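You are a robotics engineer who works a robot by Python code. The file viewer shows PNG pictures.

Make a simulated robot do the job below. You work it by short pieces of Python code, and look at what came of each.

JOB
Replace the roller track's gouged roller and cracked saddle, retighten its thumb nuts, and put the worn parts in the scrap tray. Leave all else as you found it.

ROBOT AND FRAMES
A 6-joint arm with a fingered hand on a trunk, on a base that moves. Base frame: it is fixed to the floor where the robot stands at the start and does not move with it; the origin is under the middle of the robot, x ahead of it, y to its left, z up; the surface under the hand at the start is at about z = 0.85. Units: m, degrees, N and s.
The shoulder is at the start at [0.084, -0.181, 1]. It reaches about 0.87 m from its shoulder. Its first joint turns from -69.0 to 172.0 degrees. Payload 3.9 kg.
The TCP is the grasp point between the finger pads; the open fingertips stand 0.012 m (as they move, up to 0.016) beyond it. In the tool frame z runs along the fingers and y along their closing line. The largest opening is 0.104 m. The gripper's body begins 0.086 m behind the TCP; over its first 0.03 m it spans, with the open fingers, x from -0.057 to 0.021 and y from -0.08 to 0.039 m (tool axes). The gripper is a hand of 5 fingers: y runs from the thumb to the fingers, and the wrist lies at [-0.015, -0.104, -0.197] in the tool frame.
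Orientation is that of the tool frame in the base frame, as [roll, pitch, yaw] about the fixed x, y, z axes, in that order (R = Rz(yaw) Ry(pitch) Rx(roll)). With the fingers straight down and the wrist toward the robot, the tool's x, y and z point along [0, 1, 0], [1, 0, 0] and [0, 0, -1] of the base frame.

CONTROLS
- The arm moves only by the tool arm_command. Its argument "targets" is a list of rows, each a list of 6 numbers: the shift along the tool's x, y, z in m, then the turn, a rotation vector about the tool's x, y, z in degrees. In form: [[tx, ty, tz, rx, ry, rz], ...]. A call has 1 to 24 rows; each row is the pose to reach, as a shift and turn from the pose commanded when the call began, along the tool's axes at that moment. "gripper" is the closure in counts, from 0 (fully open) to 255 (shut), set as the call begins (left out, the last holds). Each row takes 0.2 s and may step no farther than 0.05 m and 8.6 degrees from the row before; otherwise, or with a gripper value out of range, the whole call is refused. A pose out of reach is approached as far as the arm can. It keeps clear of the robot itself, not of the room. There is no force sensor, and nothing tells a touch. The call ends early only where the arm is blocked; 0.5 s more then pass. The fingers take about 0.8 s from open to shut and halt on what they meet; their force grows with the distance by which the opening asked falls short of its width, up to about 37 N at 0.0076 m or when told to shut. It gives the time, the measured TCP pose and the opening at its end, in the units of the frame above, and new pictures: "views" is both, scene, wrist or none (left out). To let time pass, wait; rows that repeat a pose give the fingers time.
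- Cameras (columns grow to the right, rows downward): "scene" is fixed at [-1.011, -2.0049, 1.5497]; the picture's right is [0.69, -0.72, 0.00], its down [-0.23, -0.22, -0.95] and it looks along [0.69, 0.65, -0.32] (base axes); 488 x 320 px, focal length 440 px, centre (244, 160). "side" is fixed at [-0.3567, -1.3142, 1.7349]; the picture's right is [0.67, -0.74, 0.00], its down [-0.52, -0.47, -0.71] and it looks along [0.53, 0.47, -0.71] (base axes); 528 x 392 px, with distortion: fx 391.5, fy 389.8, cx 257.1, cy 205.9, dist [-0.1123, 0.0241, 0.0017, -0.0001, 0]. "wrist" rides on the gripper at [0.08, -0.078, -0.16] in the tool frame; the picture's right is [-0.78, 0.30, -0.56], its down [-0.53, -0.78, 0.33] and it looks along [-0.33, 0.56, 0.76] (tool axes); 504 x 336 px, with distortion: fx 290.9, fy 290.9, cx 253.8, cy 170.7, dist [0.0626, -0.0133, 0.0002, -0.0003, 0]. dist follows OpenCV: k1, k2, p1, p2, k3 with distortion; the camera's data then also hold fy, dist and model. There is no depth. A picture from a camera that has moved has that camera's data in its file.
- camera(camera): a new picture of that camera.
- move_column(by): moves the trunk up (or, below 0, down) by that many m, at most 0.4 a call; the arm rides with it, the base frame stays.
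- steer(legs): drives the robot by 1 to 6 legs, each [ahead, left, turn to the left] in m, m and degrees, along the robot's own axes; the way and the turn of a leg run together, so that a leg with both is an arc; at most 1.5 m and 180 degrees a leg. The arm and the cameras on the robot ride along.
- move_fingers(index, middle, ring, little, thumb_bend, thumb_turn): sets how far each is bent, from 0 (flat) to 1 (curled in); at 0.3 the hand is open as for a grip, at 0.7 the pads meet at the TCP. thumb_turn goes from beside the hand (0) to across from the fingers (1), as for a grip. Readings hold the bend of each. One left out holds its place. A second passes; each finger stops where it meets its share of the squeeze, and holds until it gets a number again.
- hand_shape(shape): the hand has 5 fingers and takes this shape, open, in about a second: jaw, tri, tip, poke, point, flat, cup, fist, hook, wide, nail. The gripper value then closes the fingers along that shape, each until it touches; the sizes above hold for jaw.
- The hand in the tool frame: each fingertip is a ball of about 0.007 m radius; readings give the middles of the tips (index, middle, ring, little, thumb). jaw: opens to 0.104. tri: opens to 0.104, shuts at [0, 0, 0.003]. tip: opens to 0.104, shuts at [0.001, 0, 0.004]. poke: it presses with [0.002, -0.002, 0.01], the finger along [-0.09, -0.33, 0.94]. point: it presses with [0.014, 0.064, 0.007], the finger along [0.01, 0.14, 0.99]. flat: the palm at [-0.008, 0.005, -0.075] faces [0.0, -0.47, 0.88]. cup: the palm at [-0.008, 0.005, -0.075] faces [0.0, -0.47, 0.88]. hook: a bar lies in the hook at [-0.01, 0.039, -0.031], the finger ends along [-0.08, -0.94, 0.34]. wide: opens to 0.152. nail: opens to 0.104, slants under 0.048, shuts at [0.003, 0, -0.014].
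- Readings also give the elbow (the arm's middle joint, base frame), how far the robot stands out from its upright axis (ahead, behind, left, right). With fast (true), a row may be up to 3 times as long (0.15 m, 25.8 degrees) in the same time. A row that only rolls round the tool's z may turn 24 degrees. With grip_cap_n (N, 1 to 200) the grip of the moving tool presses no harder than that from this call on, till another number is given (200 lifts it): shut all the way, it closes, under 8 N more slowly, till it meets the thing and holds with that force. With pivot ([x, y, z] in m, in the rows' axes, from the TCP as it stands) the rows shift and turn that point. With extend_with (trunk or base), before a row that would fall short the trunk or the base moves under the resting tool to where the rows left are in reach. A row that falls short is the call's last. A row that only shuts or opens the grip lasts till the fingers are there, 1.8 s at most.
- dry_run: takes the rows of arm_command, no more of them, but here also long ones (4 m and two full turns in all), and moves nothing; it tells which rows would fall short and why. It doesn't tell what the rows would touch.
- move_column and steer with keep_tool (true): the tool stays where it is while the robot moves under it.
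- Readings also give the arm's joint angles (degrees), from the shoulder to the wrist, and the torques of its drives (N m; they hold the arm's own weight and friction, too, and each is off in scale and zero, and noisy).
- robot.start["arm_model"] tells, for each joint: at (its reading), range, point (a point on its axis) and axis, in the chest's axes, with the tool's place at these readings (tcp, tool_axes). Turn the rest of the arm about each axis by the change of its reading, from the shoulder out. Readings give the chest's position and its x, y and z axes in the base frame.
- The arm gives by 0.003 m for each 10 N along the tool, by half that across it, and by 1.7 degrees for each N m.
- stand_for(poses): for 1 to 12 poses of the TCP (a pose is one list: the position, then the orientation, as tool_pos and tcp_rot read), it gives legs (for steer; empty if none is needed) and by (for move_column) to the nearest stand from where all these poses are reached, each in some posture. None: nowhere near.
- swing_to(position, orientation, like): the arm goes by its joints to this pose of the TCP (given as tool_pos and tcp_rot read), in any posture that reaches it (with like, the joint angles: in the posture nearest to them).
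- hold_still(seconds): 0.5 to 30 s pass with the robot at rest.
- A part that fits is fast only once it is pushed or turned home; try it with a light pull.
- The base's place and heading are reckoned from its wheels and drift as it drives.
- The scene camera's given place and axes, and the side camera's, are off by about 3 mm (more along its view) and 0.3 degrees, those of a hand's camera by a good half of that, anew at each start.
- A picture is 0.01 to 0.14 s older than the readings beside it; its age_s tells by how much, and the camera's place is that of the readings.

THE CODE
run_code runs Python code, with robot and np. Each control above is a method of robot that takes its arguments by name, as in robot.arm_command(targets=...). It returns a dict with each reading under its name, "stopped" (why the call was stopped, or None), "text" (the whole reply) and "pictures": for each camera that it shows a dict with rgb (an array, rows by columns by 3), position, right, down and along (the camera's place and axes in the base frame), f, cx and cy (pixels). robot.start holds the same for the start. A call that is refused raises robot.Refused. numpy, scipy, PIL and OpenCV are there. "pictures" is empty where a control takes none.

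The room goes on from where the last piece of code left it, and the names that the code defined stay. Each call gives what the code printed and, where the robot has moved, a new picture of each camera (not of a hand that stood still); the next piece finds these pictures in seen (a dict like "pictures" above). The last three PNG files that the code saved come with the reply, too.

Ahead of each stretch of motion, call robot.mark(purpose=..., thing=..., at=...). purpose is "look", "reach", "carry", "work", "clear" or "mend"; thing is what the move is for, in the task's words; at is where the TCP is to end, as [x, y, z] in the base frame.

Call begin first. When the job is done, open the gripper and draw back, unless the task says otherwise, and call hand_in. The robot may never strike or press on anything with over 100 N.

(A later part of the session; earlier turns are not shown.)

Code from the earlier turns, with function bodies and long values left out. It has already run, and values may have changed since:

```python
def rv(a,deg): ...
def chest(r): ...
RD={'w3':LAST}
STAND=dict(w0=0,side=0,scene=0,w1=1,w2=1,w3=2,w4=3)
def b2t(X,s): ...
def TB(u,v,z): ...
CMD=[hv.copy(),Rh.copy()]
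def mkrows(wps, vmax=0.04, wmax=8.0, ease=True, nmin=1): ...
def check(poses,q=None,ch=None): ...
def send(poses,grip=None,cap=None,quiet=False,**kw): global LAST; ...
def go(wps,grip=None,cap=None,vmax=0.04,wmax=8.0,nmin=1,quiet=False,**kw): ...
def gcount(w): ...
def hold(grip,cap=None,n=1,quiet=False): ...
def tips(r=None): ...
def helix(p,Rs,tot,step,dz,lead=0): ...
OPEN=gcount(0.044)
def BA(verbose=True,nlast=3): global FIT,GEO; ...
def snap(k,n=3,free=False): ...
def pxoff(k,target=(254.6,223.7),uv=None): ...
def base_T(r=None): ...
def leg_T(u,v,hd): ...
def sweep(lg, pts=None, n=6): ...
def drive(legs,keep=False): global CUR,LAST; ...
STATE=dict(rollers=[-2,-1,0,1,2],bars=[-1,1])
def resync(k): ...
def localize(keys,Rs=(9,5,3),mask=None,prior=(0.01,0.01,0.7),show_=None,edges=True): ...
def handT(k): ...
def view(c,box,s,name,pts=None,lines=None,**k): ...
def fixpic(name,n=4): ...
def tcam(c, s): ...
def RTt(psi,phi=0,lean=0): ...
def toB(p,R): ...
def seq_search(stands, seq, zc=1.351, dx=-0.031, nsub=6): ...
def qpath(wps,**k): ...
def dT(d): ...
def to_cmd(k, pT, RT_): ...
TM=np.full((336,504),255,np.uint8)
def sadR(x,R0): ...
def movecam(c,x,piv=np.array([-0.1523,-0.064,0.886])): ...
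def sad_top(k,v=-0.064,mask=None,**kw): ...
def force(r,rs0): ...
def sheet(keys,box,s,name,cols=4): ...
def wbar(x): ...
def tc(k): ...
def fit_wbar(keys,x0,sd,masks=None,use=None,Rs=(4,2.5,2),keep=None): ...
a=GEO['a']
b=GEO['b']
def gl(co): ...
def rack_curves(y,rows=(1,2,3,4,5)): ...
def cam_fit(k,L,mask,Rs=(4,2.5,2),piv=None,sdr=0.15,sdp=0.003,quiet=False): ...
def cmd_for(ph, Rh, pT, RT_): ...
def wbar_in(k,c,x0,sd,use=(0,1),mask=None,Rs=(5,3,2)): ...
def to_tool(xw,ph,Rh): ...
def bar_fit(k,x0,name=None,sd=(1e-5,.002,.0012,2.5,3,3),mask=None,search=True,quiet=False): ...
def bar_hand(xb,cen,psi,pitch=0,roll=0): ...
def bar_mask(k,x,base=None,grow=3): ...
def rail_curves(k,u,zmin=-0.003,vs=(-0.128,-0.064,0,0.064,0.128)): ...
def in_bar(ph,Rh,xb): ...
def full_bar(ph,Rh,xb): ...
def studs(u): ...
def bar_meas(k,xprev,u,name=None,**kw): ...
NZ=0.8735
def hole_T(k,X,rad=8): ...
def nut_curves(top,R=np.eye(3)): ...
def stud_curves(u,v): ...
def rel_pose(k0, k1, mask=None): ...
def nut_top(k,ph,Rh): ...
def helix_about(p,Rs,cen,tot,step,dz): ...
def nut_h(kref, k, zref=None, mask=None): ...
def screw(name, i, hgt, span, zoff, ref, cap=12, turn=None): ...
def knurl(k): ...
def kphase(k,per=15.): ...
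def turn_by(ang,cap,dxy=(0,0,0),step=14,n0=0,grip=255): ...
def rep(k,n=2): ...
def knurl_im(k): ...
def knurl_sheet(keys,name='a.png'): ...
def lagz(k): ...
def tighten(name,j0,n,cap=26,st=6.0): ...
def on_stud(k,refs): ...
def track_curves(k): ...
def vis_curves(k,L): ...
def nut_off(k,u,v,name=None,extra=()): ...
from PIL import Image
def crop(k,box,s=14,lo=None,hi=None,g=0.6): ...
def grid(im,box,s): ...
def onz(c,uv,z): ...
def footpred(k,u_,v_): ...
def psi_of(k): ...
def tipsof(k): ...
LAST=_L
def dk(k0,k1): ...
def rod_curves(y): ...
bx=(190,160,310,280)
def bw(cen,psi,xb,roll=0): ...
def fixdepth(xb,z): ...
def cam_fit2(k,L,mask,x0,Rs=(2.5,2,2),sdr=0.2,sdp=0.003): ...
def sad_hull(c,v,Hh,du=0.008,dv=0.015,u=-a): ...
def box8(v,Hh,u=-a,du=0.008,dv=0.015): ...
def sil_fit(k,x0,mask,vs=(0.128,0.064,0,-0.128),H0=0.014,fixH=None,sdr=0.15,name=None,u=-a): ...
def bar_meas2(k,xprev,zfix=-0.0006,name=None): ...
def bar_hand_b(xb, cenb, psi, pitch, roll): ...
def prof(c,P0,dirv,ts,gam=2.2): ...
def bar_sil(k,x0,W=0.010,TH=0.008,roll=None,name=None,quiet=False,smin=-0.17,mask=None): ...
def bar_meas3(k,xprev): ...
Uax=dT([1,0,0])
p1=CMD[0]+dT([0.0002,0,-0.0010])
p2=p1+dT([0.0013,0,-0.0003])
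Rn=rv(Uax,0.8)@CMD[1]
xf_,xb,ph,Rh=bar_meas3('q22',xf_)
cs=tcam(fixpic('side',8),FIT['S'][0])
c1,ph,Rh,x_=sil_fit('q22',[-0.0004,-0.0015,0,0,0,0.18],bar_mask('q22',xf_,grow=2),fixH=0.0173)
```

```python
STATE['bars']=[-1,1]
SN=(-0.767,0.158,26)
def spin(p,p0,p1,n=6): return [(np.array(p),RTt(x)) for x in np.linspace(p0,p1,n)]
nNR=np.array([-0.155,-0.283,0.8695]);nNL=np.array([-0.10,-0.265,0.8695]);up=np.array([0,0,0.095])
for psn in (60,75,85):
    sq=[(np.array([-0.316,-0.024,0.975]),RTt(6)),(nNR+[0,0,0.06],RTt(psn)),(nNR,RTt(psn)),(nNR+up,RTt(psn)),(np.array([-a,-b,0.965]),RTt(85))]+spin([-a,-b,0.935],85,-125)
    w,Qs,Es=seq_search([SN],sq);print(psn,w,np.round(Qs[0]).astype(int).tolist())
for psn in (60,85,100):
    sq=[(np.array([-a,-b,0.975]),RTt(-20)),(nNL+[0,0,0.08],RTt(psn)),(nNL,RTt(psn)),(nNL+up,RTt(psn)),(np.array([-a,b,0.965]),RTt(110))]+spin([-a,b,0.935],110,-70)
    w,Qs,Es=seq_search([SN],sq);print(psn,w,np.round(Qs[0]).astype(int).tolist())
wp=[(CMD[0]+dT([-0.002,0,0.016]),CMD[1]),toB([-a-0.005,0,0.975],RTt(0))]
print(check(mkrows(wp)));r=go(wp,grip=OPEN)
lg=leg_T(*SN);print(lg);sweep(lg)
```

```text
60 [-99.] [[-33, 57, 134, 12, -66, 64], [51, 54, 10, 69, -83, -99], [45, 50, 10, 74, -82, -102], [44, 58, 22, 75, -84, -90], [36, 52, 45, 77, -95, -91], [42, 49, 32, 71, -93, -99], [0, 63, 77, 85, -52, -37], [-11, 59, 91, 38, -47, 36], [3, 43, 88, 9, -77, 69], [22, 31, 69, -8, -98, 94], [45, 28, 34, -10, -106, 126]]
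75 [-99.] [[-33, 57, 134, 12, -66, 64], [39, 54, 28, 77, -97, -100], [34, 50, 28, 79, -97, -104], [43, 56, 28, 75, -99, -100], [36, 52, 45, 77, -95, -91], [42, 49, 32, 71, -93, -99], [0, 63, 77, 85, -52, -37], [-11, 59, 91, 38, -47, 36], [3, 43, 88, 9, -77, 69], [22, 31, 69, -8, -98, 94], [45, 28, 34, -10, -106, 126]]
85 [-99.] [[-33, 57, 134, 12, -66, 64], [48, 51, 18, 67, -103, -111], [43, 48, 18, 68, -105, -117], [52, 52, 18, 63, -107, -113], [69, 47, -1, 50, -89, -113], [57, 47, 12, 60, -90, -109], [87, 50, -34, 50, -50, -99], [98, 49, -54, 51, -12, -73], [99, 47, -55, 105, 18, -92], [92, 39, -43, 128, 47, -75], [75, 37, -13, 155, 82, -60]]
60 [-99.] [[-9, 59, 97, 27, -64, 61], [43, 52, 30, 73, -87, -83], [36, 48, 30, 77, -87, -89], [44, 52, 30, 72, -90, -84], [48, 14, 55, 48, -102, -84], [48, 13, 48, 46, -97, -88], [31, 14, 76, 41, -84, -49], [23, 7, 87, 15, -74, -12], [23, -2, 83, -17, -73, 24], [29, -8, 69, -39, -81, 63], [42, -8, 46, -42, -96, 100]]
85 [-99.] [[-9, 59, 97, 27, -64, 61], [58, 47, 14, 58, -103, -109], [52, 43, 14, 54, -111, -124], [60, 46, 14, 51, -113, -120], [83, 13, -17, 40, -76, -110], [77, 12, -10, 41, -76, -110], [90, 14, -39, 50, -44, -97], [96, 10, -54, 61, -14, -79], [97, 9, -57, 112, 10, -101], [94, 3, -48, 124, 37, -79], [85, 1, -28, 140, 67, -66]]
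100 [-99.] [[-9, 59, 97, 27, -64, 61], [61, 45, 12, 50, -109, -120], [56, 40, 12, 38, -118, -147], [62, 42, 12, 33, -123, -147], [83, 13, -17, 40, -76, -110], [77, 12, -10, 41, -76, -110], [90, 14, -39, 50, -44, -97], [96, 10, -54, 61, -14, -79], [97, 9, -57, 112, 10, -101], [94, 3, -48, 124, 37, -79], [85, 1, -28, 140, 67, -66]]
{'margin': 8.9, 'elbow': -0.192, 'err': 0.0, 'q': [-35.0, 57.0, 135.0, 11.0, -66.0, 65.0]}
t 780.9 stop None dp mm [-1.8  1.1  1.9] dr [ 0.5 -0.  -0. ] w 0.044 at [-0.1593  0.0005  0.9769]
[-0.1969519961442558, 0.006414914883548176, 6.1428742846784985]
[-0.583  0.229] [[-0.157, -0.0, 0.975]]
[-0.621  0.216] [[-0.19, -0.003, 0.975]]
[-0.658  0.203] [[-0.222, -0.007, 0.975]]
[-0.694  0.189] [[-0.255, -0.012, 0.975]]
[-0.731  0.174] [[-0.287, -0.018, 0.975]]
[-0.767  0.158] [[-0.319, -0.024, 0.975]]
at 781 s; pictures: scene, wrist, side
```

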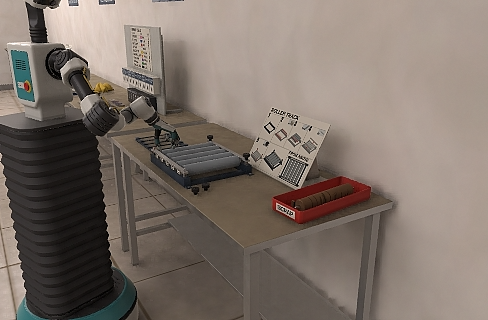

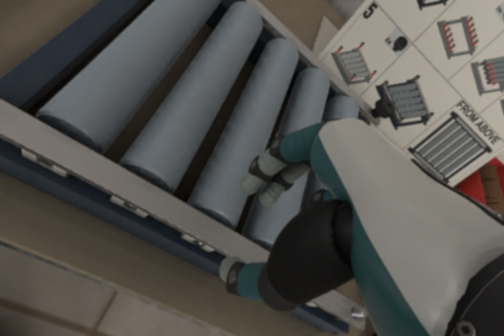

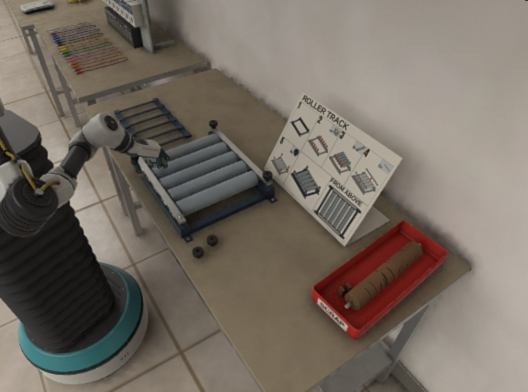

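```python
for psn in (-45,-20,20):
    sq=[(np.array([-0.316,-0.024,0.975]),RTt(6)),(nNR+[0,0,0.06],RTt(psn)),(nNR,RTt(psn)),(nNR+up,RTt(psn)),(np.array([-a,-b,0.965]),RTt(85))]+spin([-a,-b,0.935],85,-125)
    w,Qs,Es=seq_search([SN],sq);print(psn,w,np.round(Qs[0]).astype(int).tolist())
for psn in (-20,20,40):
    sq=[(np.array([-a,-b,0.975]),RTt(-20)),(nNL+[0,0,0.08],RTt(psn)),(nNL,RTt(psn)),(nNL+up,RTt(psn)),(np.array([-a,b,0.965]),RTt(110))]+spin([-a,b,0.935],110,-70)
    w,Qs,Es=seq_search([SN],sq);print(psn,w,np.round(Qs[0]).astype(int).tolist())
for k in ['nr_e3','nr_s3','w14','w12']: print(k,np.round(RD[k]['joint angles']),np.round(chest(RD[k])[0],3),np.round(b2t([*RD[k]['robot x, y, heading'][:2],0],FIT['S'][STAND[k]]),3))
print(np.round(chest(LAST)[0],3))
robot.mark(purpose='reach',thing='near right thumb nut',at=[float(x) for x in TB(*nNR)])
r=drive([lg]);snap('m0',3);resync('m0');localize('m0',mask=TM,show_='x1.png');print(base_T())
```

```text
-45 [-99.] [[-33, 57, 134, 12, -66, 64], [-68, 110, 83, 38, -29, 135], [-88, 120, 71, 26, -18, 163], [-55, 103, 88, 42, -38, 120], [36, 52, 45, 77, -95, -91], [42, 49, 32, 71, -93, -99], [0, 63, 77, 85, -52, -37], [-11, 59, 91, 38, -47, 36], [3, 43, 88, 9, -77, 69], [22, 31, 69, -8, -98, 94], [45, 28, 34, -10, -106, 126]]
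-20 [-99.] [[-33, 57, 134, 12, -66, 64], [-67, 103, 75, 7, -11, 136], [-91, 125, 51, -109, -6, 282], [-50, 100, 65, -87, 16, 220], [-95, 123, 37, 39, 74, 44], [-110, 126, 25, 51, 78, 44], [-74, 113, 74, 51, 28, 50], [-65, 125, 82, 185, 9, -39], [-69, 131, 74, 253, 26, -65], [-78, 138, 59, 293, 46, -62], [-95, 142, 29, 328, 76, -55]]
20 [-99.] [[-33, 57, 134, 12, -66, 64], [-11, 70, 70, 89, -37, -22], [2, 58, 57, 82, -42, -34], [-22, 81, 75, 101, -30, -19], [36, 52, 45, 77, -95, -91], [42, 49, 32, 71, -93, -99], [0, 63, 77, 85, -52, -37], [-11, 59, 91, 38, -47, 36], [3, 43, 88, 9, -77, 69], [22, 31, 69, -8, -98, 94], [45, 28, 34, -10, -106, 126]]
-20 [13.2124] [[-9, 59, 97, 27, -64, 61], [7, 54, 70, 32, -55, 38], [15, 44, 53, 26, -44, 30], [6, 56, 73, 34, -56, 39], [48, 14, 55, 48, -102, -84], [48, 13, 48, 46, -97, -88], [31, 14, 76, 41, -84, -49], [23, 7, 87, 15, -74, -12], [23, -2, 83, -17, -73, 24], [29, -8, 69, -39, -81, 63], [42, -8, 46, -42, -96, 100]]
20 [-2.2836] [[-9, 59, 97, 27, -64, 61], [16, 59, 57, 72, -53, -28], [37, 48, 23, 68, -49, -54], [14, 61, 60, 73, -54, -25], [48, 14, 55, 48, -102, -84], [48, 13, 48, 46, -97, -88], [31, 14, 76, 41, -84, -49], [23, 7, 87, 15, -74, -12], [23, -2, 83, -17, -73, 24], [29, -8, 69, -39, -81, 63], [42, -8, 46, -42, -96, 100]]
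40 [-99.] [[-9, 59, 97, 27, -64, 61], [49, 53, 19, 68, -69, -73], [41, 48, 19, 74, -67, -77], [56, 53, 13, 63, -69, -75], [83, 13, -17, 40, -76, -110], [77, 12, -10, 41, -76, -110], [90, 14, -39, 50, -44, -97], [96, 10, -54, 61, -14, -79], [97, 9, -57, 112, 10, -101], [94, 3, -48, 124, 37, -79], [85, 1, -28, 140, 67, -66]]
nr_e3 [ 37.  51.   0.  39.  75. -93. -95.] [-0.465 -0.151  1.35 ] [-0.769  0.164  0.   ]
nr_s3 [  42.   28.    0.   39.   -9. -109.  126.] [-0.464 -0.149  1.35 ] [-0.769  0.164  0.   ]
w14 [ 46.  14.   0.  53.  48. -99. -86.] [-0.464 -0.147  1.35 ] [-0.769  0.164  0.   ]
w12 [ 41.  -8.   0.  49. -43. -97.  99.] [-0.464 -0.147  1.35 ] [-0.769  0.164  0.   ]
[-0.264 -0.136  1.351]
t 783.0 stop None base [-0.76   0.158 26.057] tcp [-0.322  -0.0269  0.9768] dp [-10.8  -0.1   1.8] dr [ 0.39 -0.07 -0.14] w 0.044
resync [-10.6   0.3   2. ] -0.16
stand 13 shift [ 1.81 -0.12 -0.06] sd [0.86 0.92 0.15] n [209] med 0.28 pn [[-0.0, 0.0, 0.2]]
(np.float64(-0.7616582230372326), np.float64(0.15648478580684172), np.float64(26.113010948555427))
at 783 s; pictures: scene, wrist, side, x1.png
```

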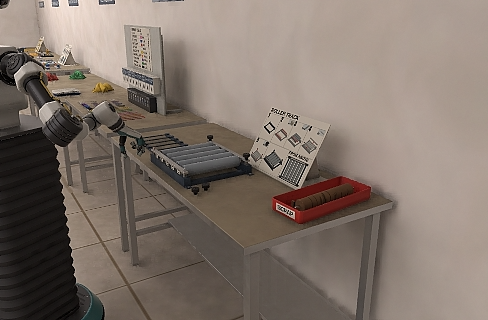

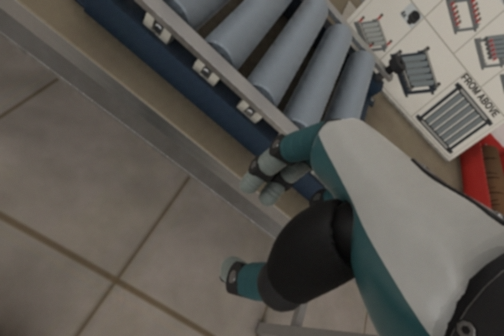

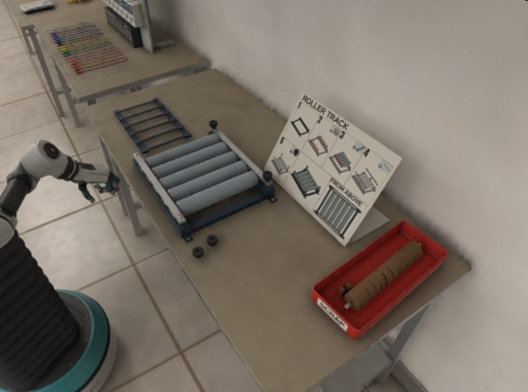

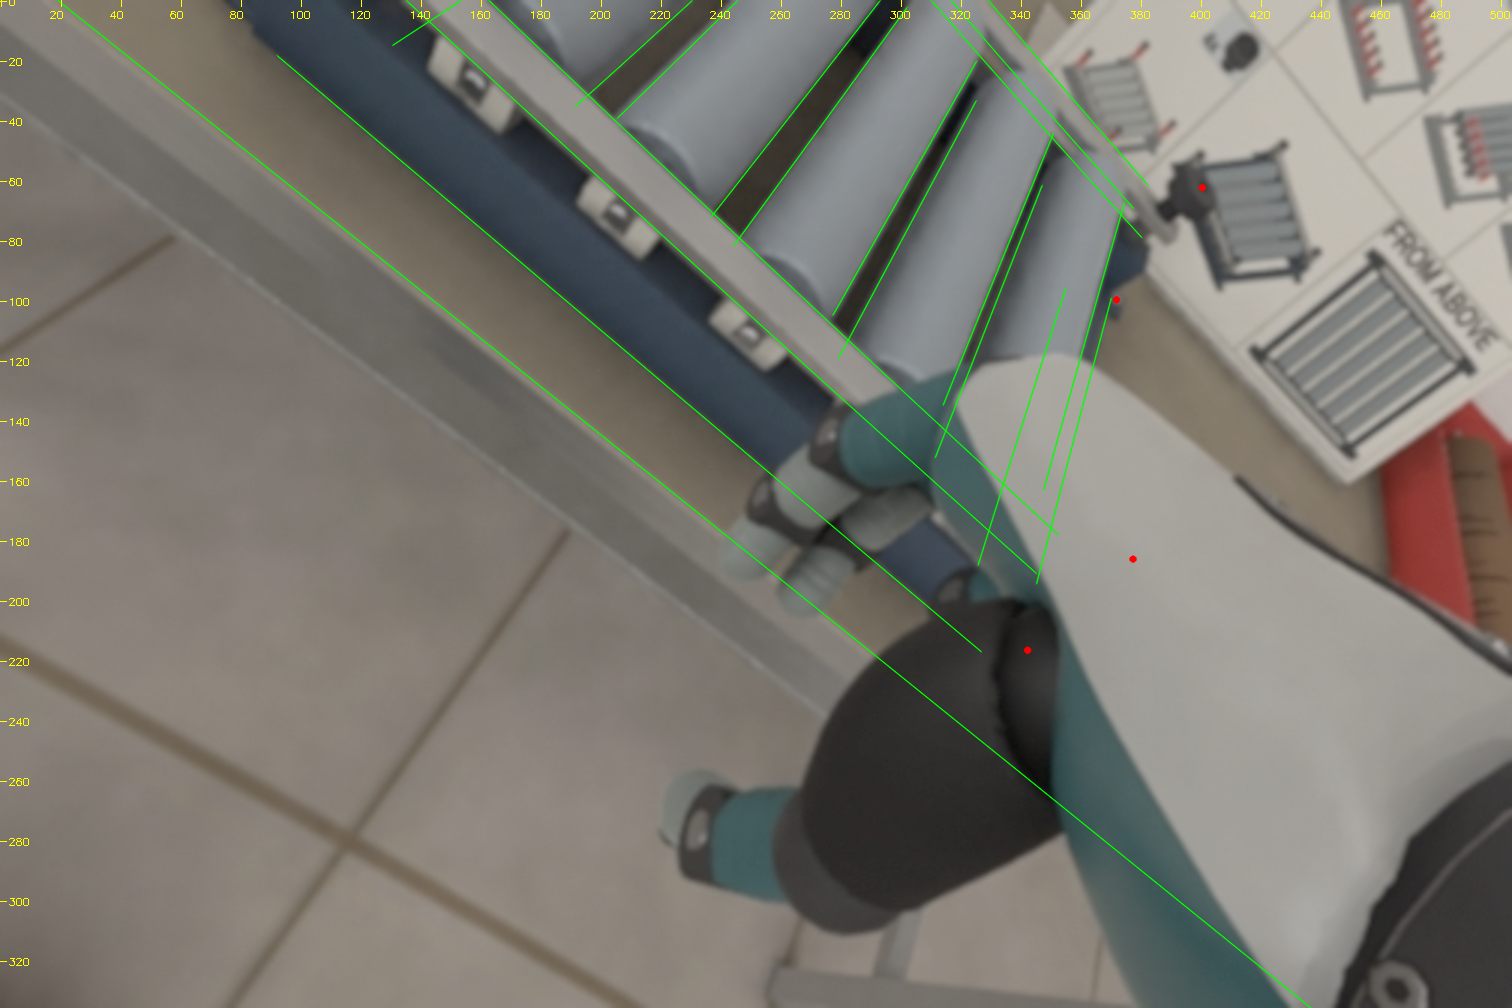

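```python
for psn in (-60,-50,-40,-30):
  for via,pv in (((-0.17,-0.08,0.975),-25),((-0.14,-0.15,0.97),-35)):
    wp=[toB(via,RTt(pv)),toB(nNR+[0,0.01,0.085],RTt(psn)),toB(nNR+[0,0,0.0235],RTt(psn)),toB(nNR,RTt(psn))]
    Q_=np.array(qpath(wp));print(psn,via,check(mkrows(wp)),'max J2',Q_[:,1].max().round(),'max step',np.abs(np.diff(Q_,axis=0)).max().round())
print(np.round(RD['w22']['joint angles']),np.round(RD['w21']['joint angles']),np.round(RD['w17']['joint angles']))
```

```text
-60 (-0.17, -0.08, 0.975) {'margin': 11.4, 'elbow': -0.231, 'err': 0.0, 'q': [7.0, 42.0, 64.0, 5.0, -68.0, 80.0]} max J2 51.0 max step 9.0
-60 (-0.14, -0.15, 0.97) {'margin': 11.4, 'elbow': -0.262, 'err': 0.0, 'q': [7.0, 42.0, 64.0, 5.0, -68.0, 80.0]} max J2 56.0 max step 10.0
-50 (-0.17, -0.08, 0.975) {'margin': 11.4, 'elbow': -0.231, 'err': 0.0, 'q': [3.0, 44.0, 68.0, 10.0, -62.0, 73.0]} max J2 56.0 max step 9.0
-50 (-0.14, -0.15, 0.97) {'margin': 11.4, 'elbow': -0.262, 'err': 0.0, 'q': [3.0, 44.0, 68.0, 10.0, -62.0, 73.0]} max J2 56.0 max step 10.0
-40 (-0.17, -0.08, 0.975) {'margin': 11.4, 'elbow': -0.232, 'err': 0.0, 'q': [-1.0, 47.0, 70.0, 15.0, -56.0, 66.0]} max J2 61.0 max step 9.0
-40 (-0.14, -0.15, 0.97) {'margin': 11.4, 'elbow': -0.262, 'err': 0.0, 'q': [-1.0, 47.0, 70.0, 15.0, -56.0, 66.0]} max J2 60.0 max step 10.0
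-30 (-0.17, -0.08, 0.975) {'margin': 11.4, 'elbow': -0.232, 'err': 0.0, 'q': [-4.0, 50.0, 71.0, 21.0, -49.0, 57.0]} max J2 67.0 max step 9.0
-30 (-0.14, -0.15, 0.97) {'margin': 11.4, 'elbow': -0.262, 'err': 0.0, 'q': [-4.0, 50.0, 71.0, 21.0, -49.0, 57.0]} max J2 65.0 max step 10.0
[  2.  46.   0.  68.  11. -62.  73.] [  1.  47.   0.  70.  12. -63.  74.] [ 16.  42.   0.  53.  13. -50.  50.]
at 783 s; pictures: none, as the robot has not moved
```

```python
psn=-45
wp=[toB((-0.17,-0.10,0.975),RTt(-27)),toB(nNR+[0,0.015,0.095],RTt(psn)),toB(nNR+[0,0,0.05],RTt(psn)),toB(nNR+[0,0,0.0255],RTt(psn))]
r=go(wp,grip=OPEN,cap=12)
snap('m1',3);X_,uv=hole_T('m1',np.array([-0.155,-0.283,NZ]));print(X_,uv,np.round(handT('m1')[0],4),NZ)
view(tc('m1'),(120,120,380,336),4,'x1.png',pts=[[*X_,NZ],[-0.10,-0.265,NZ]],ticks=20)
```

```text
t 786.6 stop None dp mm [ 3.4  0.5 -0.7] dr [ 0.4 -0.   0. ] w 0.044 at [-0.1519 -0.2816  0.8943]
[-0.1567 -0.2857] [241.9141 234.2856] [-0.1521 -0.2815  0.8945] 0.8735
at 787 s; pictures: scene, wrist, side, x1.png
```

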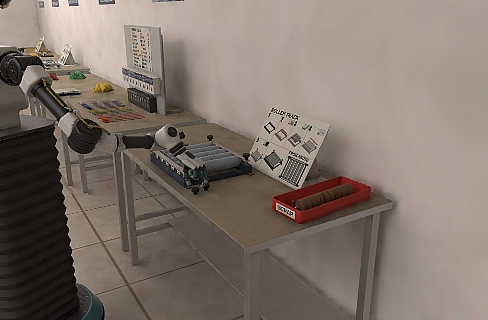

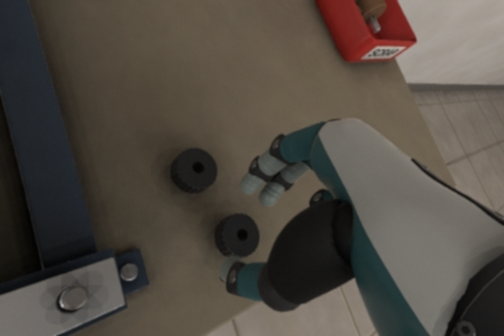

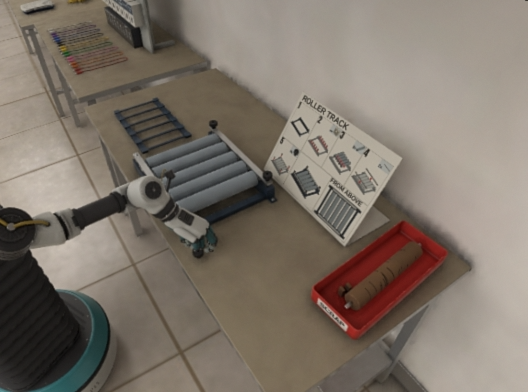

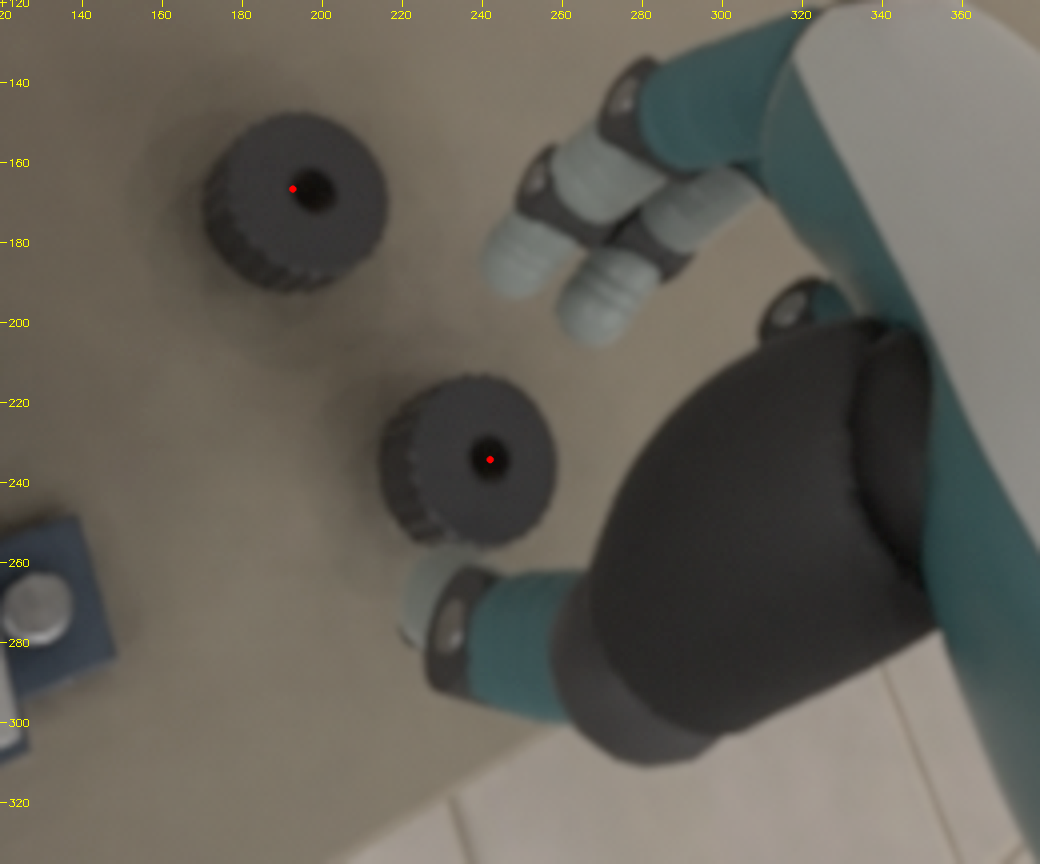

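```python
XL_,uv=hole_T('m1',np.array([-0.1015,-0.269,NZ]));print(XL_,uv)
pc,Rc=to_cmd('m1',[*X_,NZ-0.0045],RTt(psn))
r=go([(pc+[0,0,0.018],Rc),(pc,Rc)],vmax=0.012)
snap('m2',3);print(np.round(pxoff('m2'),1),np.round(handT('m2')[0],4),hole_T('m2',np.array([*X_,NZ])))
```

```text
[-0.1011 -0.2688] [197.7894 167.2346]
t 787.7 stop None dp mm [ 0.9  1.9 -1.3] dr [0.8 0.1 0. ] w 0.044 at [-0.1592 -0.2852  0.8682]
[1.7 2.2] [-0.1592 -0.2859  0.8677] (array([-0.1567, -0.285 ]), array([253.5816, 219.4843]))
at 788 s; pictures: scene, wrist, side
```

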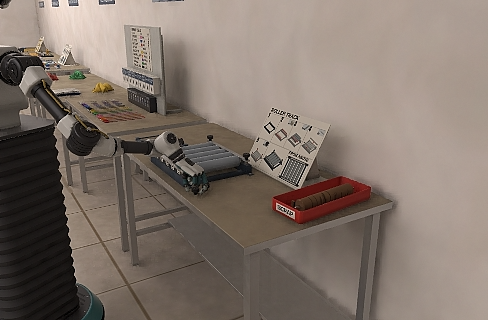

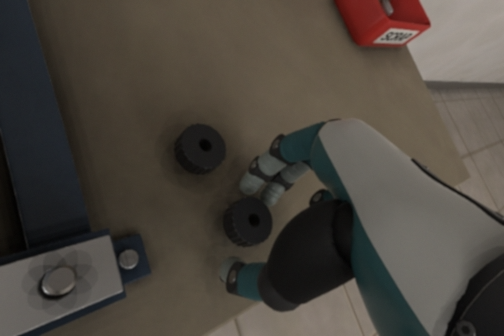

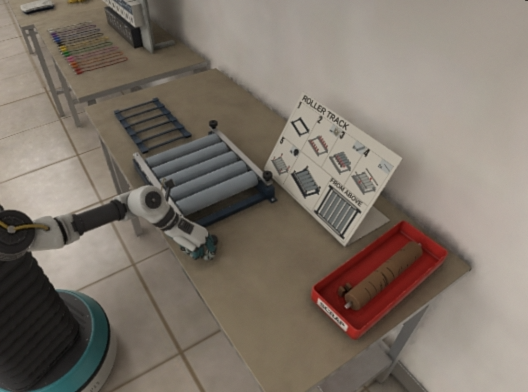

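```python
r=go([(CMD[0]+dT([0.0024,0.0008,0.001]),CMD[1])],quiet=True)
snap('m3',2);print(np.round(pxoff('m3'),1),np.round(handT('m3')[0],4))
r=hold(255,12)
snap('m4',4);print(np.round(pxoff('m4'),1),np.round(handT('m4')[0],4),np.round(tips()*1e3,1).tolist())
box=(205,195,280,255)
Image.fromarray(np.hstack([grid(crop(k,box,8),box,8) for k in ['m3','m4','n4']])).save('x1.png')
```

```text
[ 0.1 -0.4] [-0.1555 -0.2851  0.8701]
t 790.0 stop None dp mm [ 1.1  1.4 -1.1] dr [0.8 0.  0. ] w 0.0245 at [-0.1565 -0.2848  0.8694]
[-0.5 -0.2] [-0.1558 -0.2851  0.8699] [[8.9, 18.1, 2.7], [-9.1, 17.8, 4.5], [0.0, -21.9, 2.9]]
at 790 s; pictures: scene, wrist, side, x1.png
```

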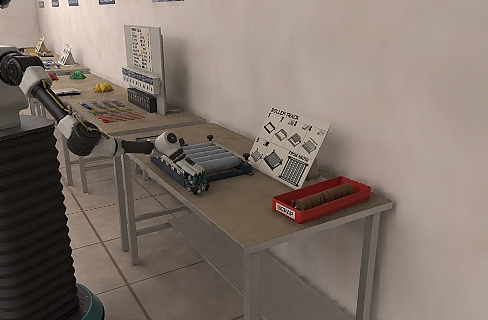

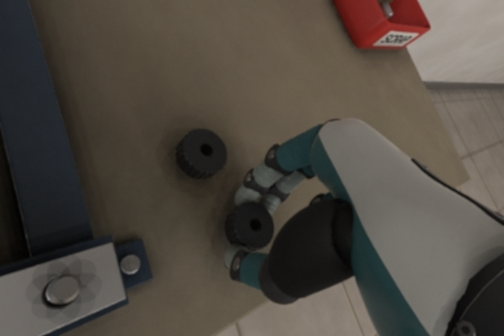

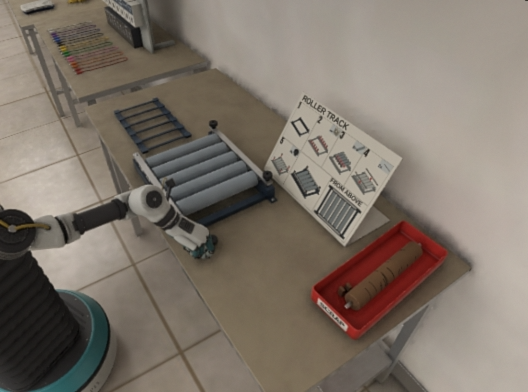

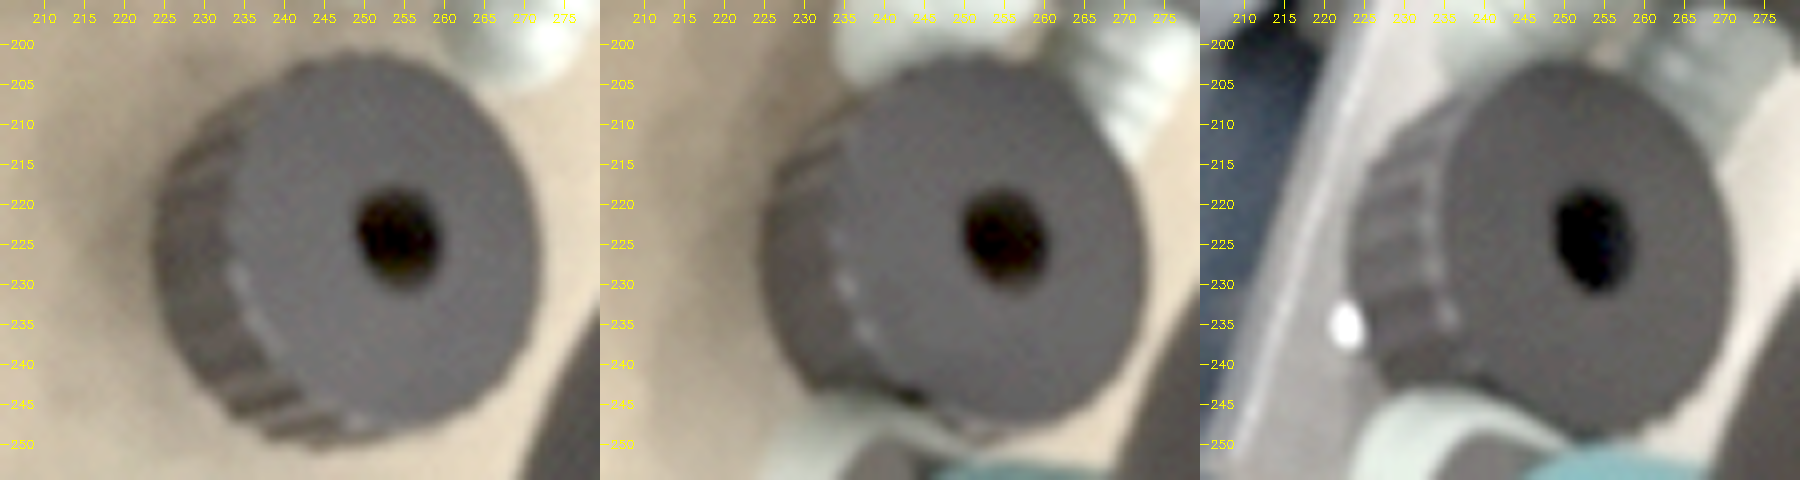

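```python
robot.mark(purpose='carry',thing='near right thumb nut',at=[float(x) for x in TB(-a,-b,0.9375)])
wp=[(CMD[0]+[0,0,0.03],CMD[1]),toB([-0.155,-0.26,0.95],RTt(-45)),toB([-a,-0.185,0.962],RTt(-20)),toB([-a,-b,0.962],RTt(30)),toB([-a,-b,0.960],RTt(78)),toB([-a,-b,0.953],RTt(85))]
Q_=np.array(qpath(wp));print(check(mkrows(wp)),'max J2',Q_[:,1].max().round(),'max step',np.abs(np.diff(Q_,axis=0)).max().round(),len(Q_))
assert Q_[:,1].max()<78
r=go(wp)
snap('m5',4);print(np.round(pxoff('m5'),1),np.round(handT('m5')[0],4))
D=on_stud('m5',['nr_e3','nr_e4','nr_e5']);footpred('m5',-a,-b)
d=nut_off('m5',-a,-b,name='x1.png')
Image.fromarray(np.hstack([grid(crop(k,box,8),box,8) for k in ['m5','n3','nr_e6']])).save('x2.png')
```

```text
{'margin': 22.2, 'elbow': -0.293, 'err': 0.0, 'q': [32.0, 52.0, 48.0, 79.0, -93.0, -89.0]} max J2 73.0 max step 16.0 20
t 795.2 stop None dp mm [ 0.3  0.8 -1.1] dr [ 0.4  0.2 -0.2] w 0.0235 at [-0.1522 -0.1771  0.9519]
[ 0.1 -0.5] [-0.1516 -0.1771  0.9521]
rel nr_e3 m5 [ 1.75  0.47  0.45 -0.03  0.    0.5 ] n 36 inl 13
   nr_e3 [ 2.62  1.63 15.52]
rel nr_e4 m5 [ 0.53  1.21  1.23 -0.04 -0.01  0.44] n 31 inl 7
   nr_e4 [ 2.09  1.38 16.8 ]
rel nr_e5 m5 [ 0.04  1.01  1.03  0.02 -0.04  0.36] n 25 inl 9
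   nr_e5 [ 1.68  1.26 16.28]
m5 [-0.1516 -0.1771  0.9521] hole [254.3 224.3] foot if centred [222.3 235.8]
cam [ 0.52 -0.01  1.56] [-0.01 -0.04  0.04] sd [0.29 0.42 0.55] [0.11 0.11 0.08] 94
m5 [ 1.16  0.36 20.19]
at 795 s; pictures: scene, wrist, side, x1.png, x2.png
```

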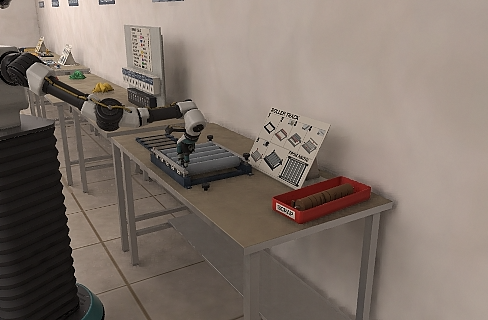

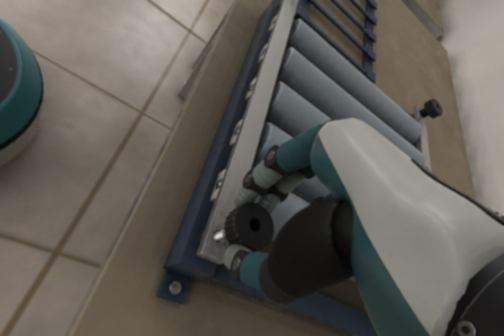

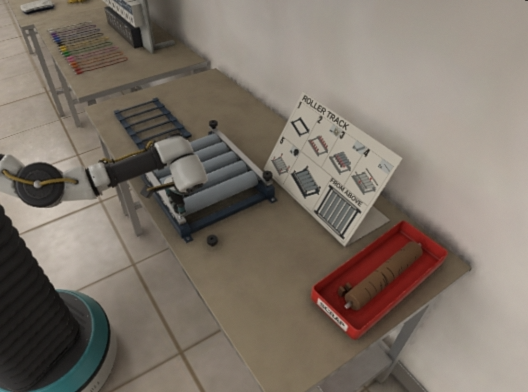

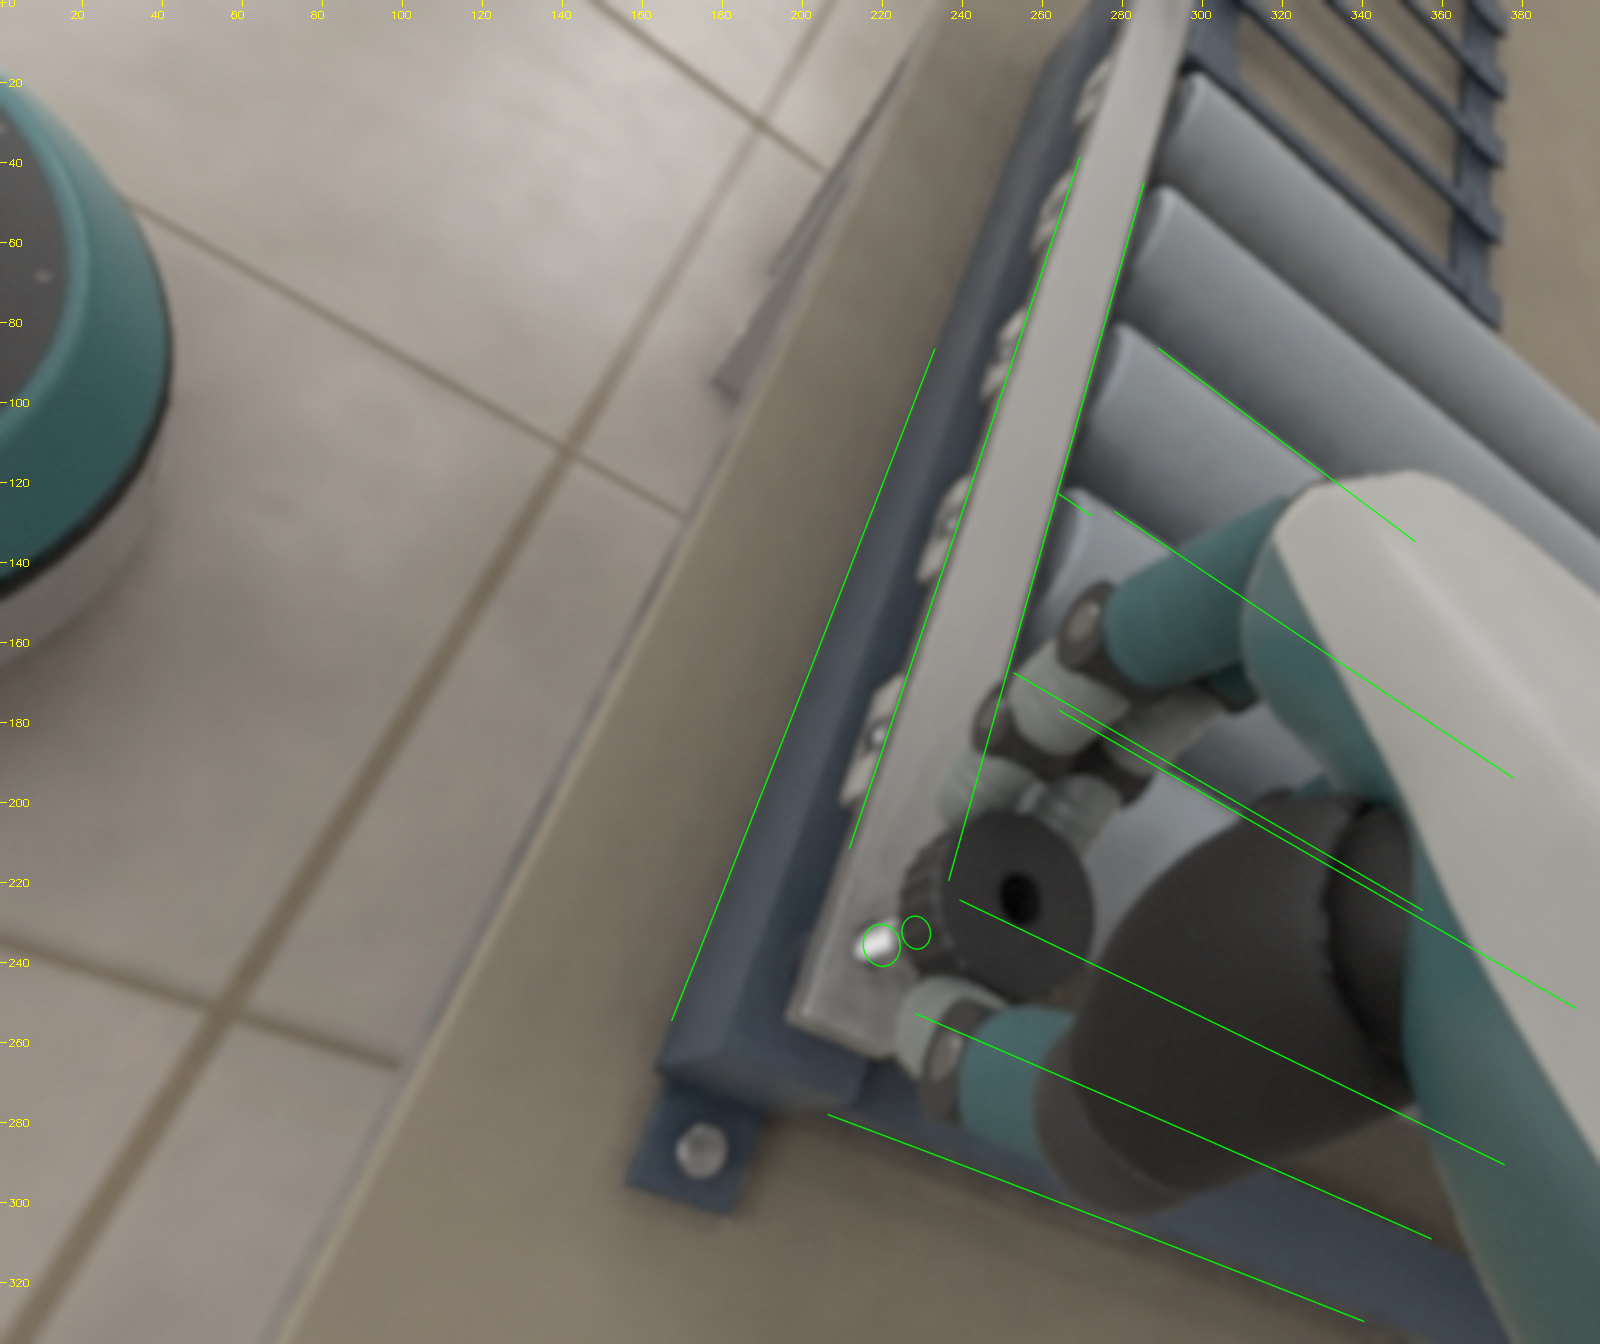

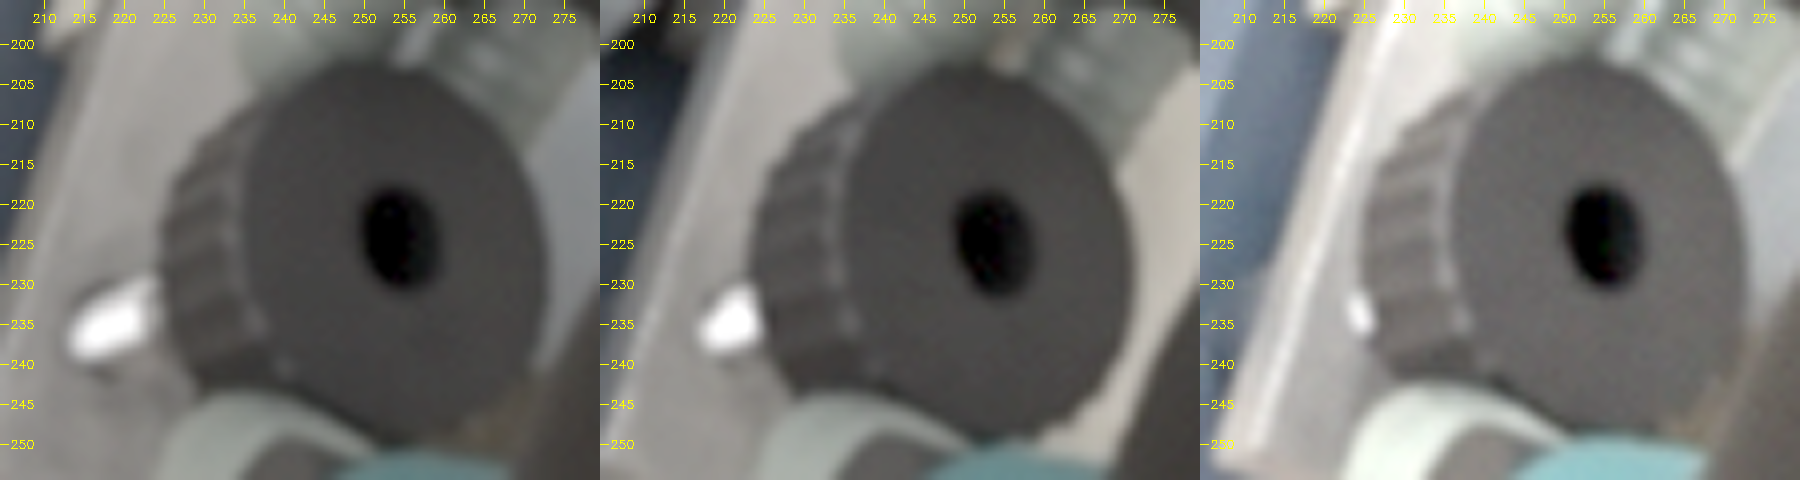

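```python
r=go([(CMD[0]+dT([-0.0020,-0.0014,-0.0025]),CMD[1])],nmin=2)
snap('m6',4);print(np.round(pxoff('m6'),1),np.round(handT('m6')[0],4))
D=on_stud('m6',['nr_e3','nr_e4','nr_e5']);footpred('m6',-a,-b)
Image.fromarray(np.hstack([grid(crop(k,box,8),box,8) for k in ['m5','m6','n3']])).save('x2.png')
```

```text
t 796.1 stop None dp mm [-0.5 -0.  -0.8] dr [ 0.3  0.2 -0.2] w 0.0235 at [-0.1548 -0.1795  0.9497]
[ 0.1 -0.5] [-0.1541 -0.1796  0.9492]
rel nr_e3 m6 [ 1.81  0.68  1.06  0.1  -0.04  0.6 ] n 37 inl 9
   nr_e3 [ 0.1  -0.69 13.24]
rel nr_e4 m6 [ 1.13  1.48  0.3   0.23 -0.04  0.64] n 33 inl 8
   nr_e4 [ 0.12 -0.89 12.98]
rel nr_e5 m6 [ 0.03  1.52  2.01 -0.02 -0.06  0.34] n 26 inl 9
   nr_e5 [-0.91 -0.75 14.37]
m6 [-0.1541 -0.1796  0.9492] hole [254.3 224.3] foot if centred [224.1 235.1]
at 796 s; pictures: scene, wrist, side, x2.png
```

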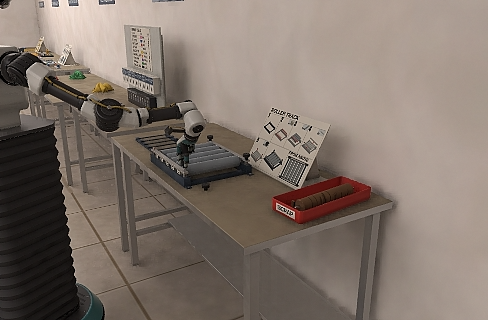

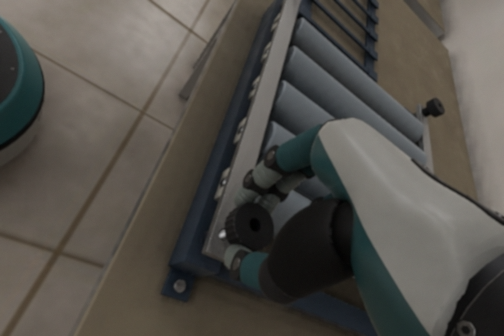

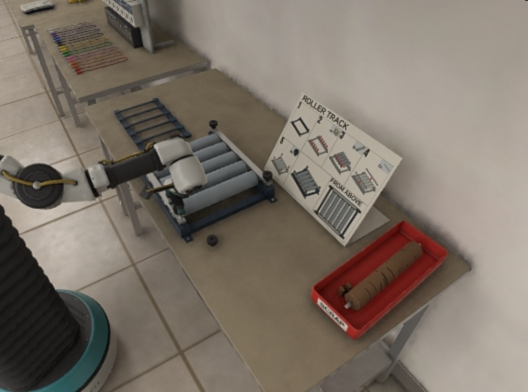

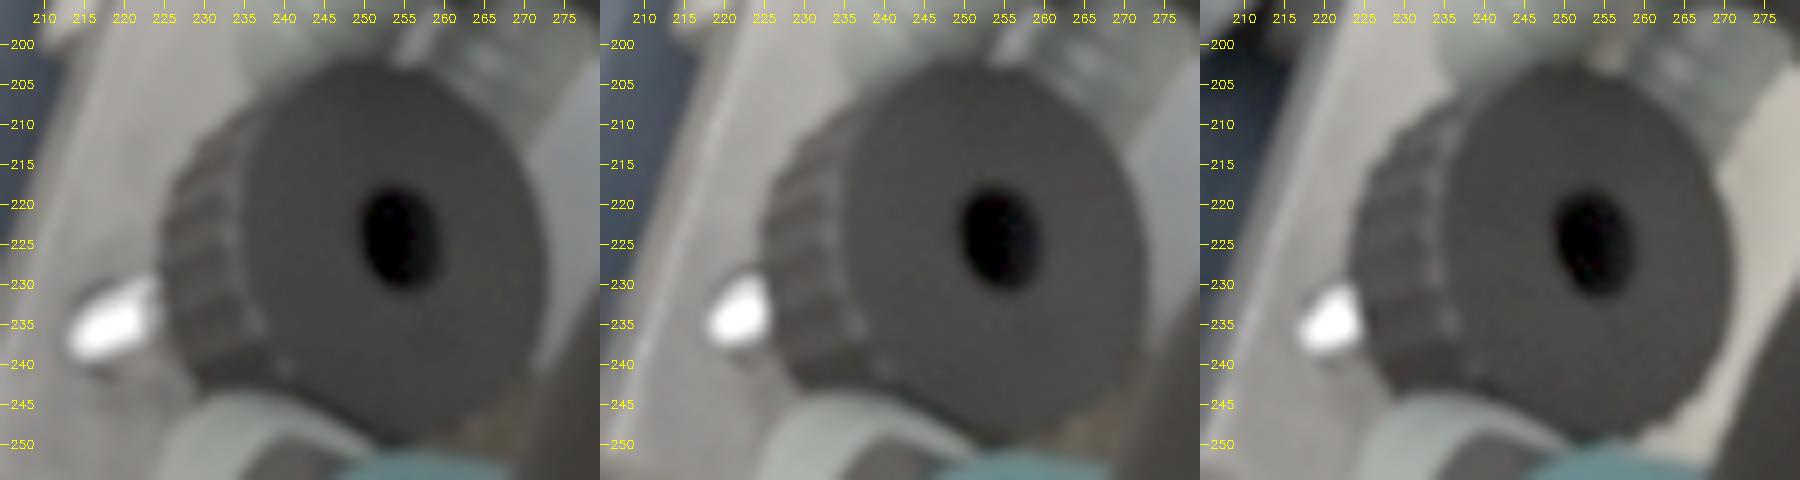

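```python
r=go([(CMD[0]+dT([0.0001,0.0004,-0.0055]),CMD[1])],vmax=0.003)
snap('m7',2);F_=force(LAST,[RD['m5'],RD['m6']])[0];dz=LAST['tool_pos'][2]-CMD[0][2];print(np.round(pxoff('m7'),1),np.round(handT('m7')[0],4),F_)
if handT('m7')[0][2]<0.9455 and F_[2]<3:
    r=go([(CMD[0]+dT([0,0,-0.0085]),CMD[1])],vmax=0.004)
    snap('m8',4);print(np.round(pxoff('m8'),1),np.round(handT('m8')[0],4),force(LAST,[RD['m5'],RD['m6']])[0]);D=on_stud('m8',['nr_e3','nr_e4','nr_e5'])
```

```text
t 797.1 stop None dp mm [0.9 0.4 0.2] dr [ 0.4  0.2 -0.2] w 0.0235 at [-0.1534 -0.1783  0.9452]
[-0.1 -0.5] [-0.1531 -0.1785  0.9447] [-0.3  0.8  1. ]
t 798.3 stop None dp mm [1.3 2.1 1.1] dr [ 0.4  0.2 -0.3] w 0.0235 at [-0.1535 -0.1765  0.9376]
[-0.3 -0.5] [-0.1533 -0.1772  0.9373] [0.3 0.2 3.1]
rel nr_e3 m8 [ 1.02 -0.81  0.17  0.02  0.03  0.74] n 39 inl 13
   nr_e3 [0.47 0.18 0.41]
rel nr_e4 m8 [ 0.09  0.19  0.17 -0.03  0.05  0.63] n 32 inl 8
   nr_e4 [0.22 0.18 0.91]
rel nr_e5 m8 [-0.24 -0.02  0.15  0.01  0.07  0.5 ] n 31 inl 11
   nr_e5 [-0.03  0.06  0.57]
at 798 s; pictures: scene, wrist, side
```

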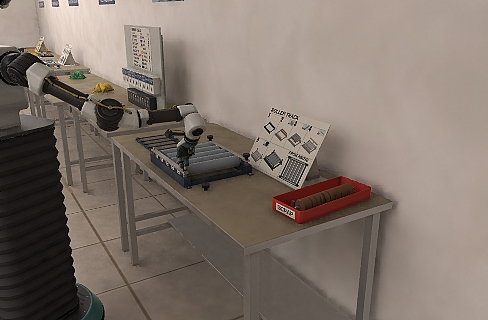

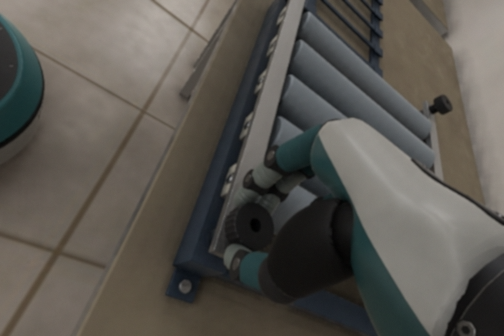

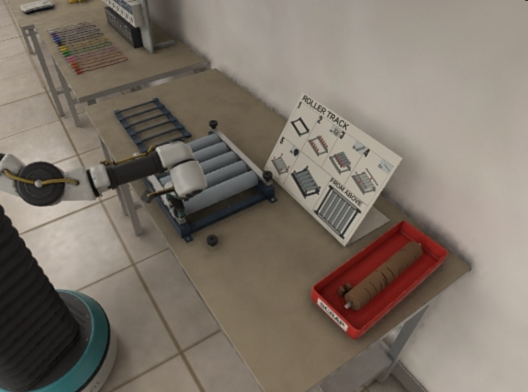

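```python
PC=np.r_[TB(-0.1534,-0.1775,0)[:2],CMD[0][2]]
def first_stroke(span,dz):
    ps=helix(CMD[0],CMD[1],-span,14,dz);f=np.minimum(np.linspace(0,2,len(ps)+1)[1:],1);d=np.r_[(PC-CMD[0])[:2],0]
    return [(p+d*x,R) for (p,R),x in zip(ps,f)]
for sp in (200,205,210): print(sp,check(first_stroke(sp,-0.0012)))
robot.mark(purpose='work',thing='near right thumb nut',at=[float(PC[0]),float(PC[1]),0.9335])
SPAN=205
r=send(first_stroke(SPAN,-0.0012),fast=True)
rep('nrc_t0');print(np.round(handT('nrc_t0')[0],4),lagz('nrc_t0'),nut_h('nr_s0','nrc_t0'))
```

```text
200 {'margin': 6.7, 'elbow': -0.212, 'err': 0.0, 'q': [36.0, 28.0, 49.0, -10.0, -108.0, 118.0]}
205 {'margin': 6.3, 'elbow': -0.212, 'err': 0.0, 'q': [39.0, 28.0, 45.0, -10.0, -109.0, 122.0]}
210 {'margin': 6.2, 'elbow': -0.212, 'err': 0.0, 'q': [42.0, 27.0, 40.0, -9.0, -109.0, 126.0]}
t 802.0 stop None dp mm [0.9 0.2 1.9] dr [-0.1  0.1 -0.4] w 0.0221 at [-0.1526 -0.1771  0.9372]
nrc_t0 802.0 off [-0.4  0.7] knurl (7.3, 3.33) J7 [-0.03, -0.67, -0.14] lag [-0.1  0.1 -0.4] w 0.0221 [[10.1, 17.4, 3.6], [-8.8, 18.1, 3.6], [1.1, -20.1, 2.3]]
rel nr_s0 nrc_t0 [ 2.1  -0.38  0.11 -0.01  0.45  0.64] n 15 inl 4
[-0.1526 -0.178   0.937 ] -0.31 (np.float64(2.37), 1.19)
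at 802 s; pictures: scene, wrist, side
```

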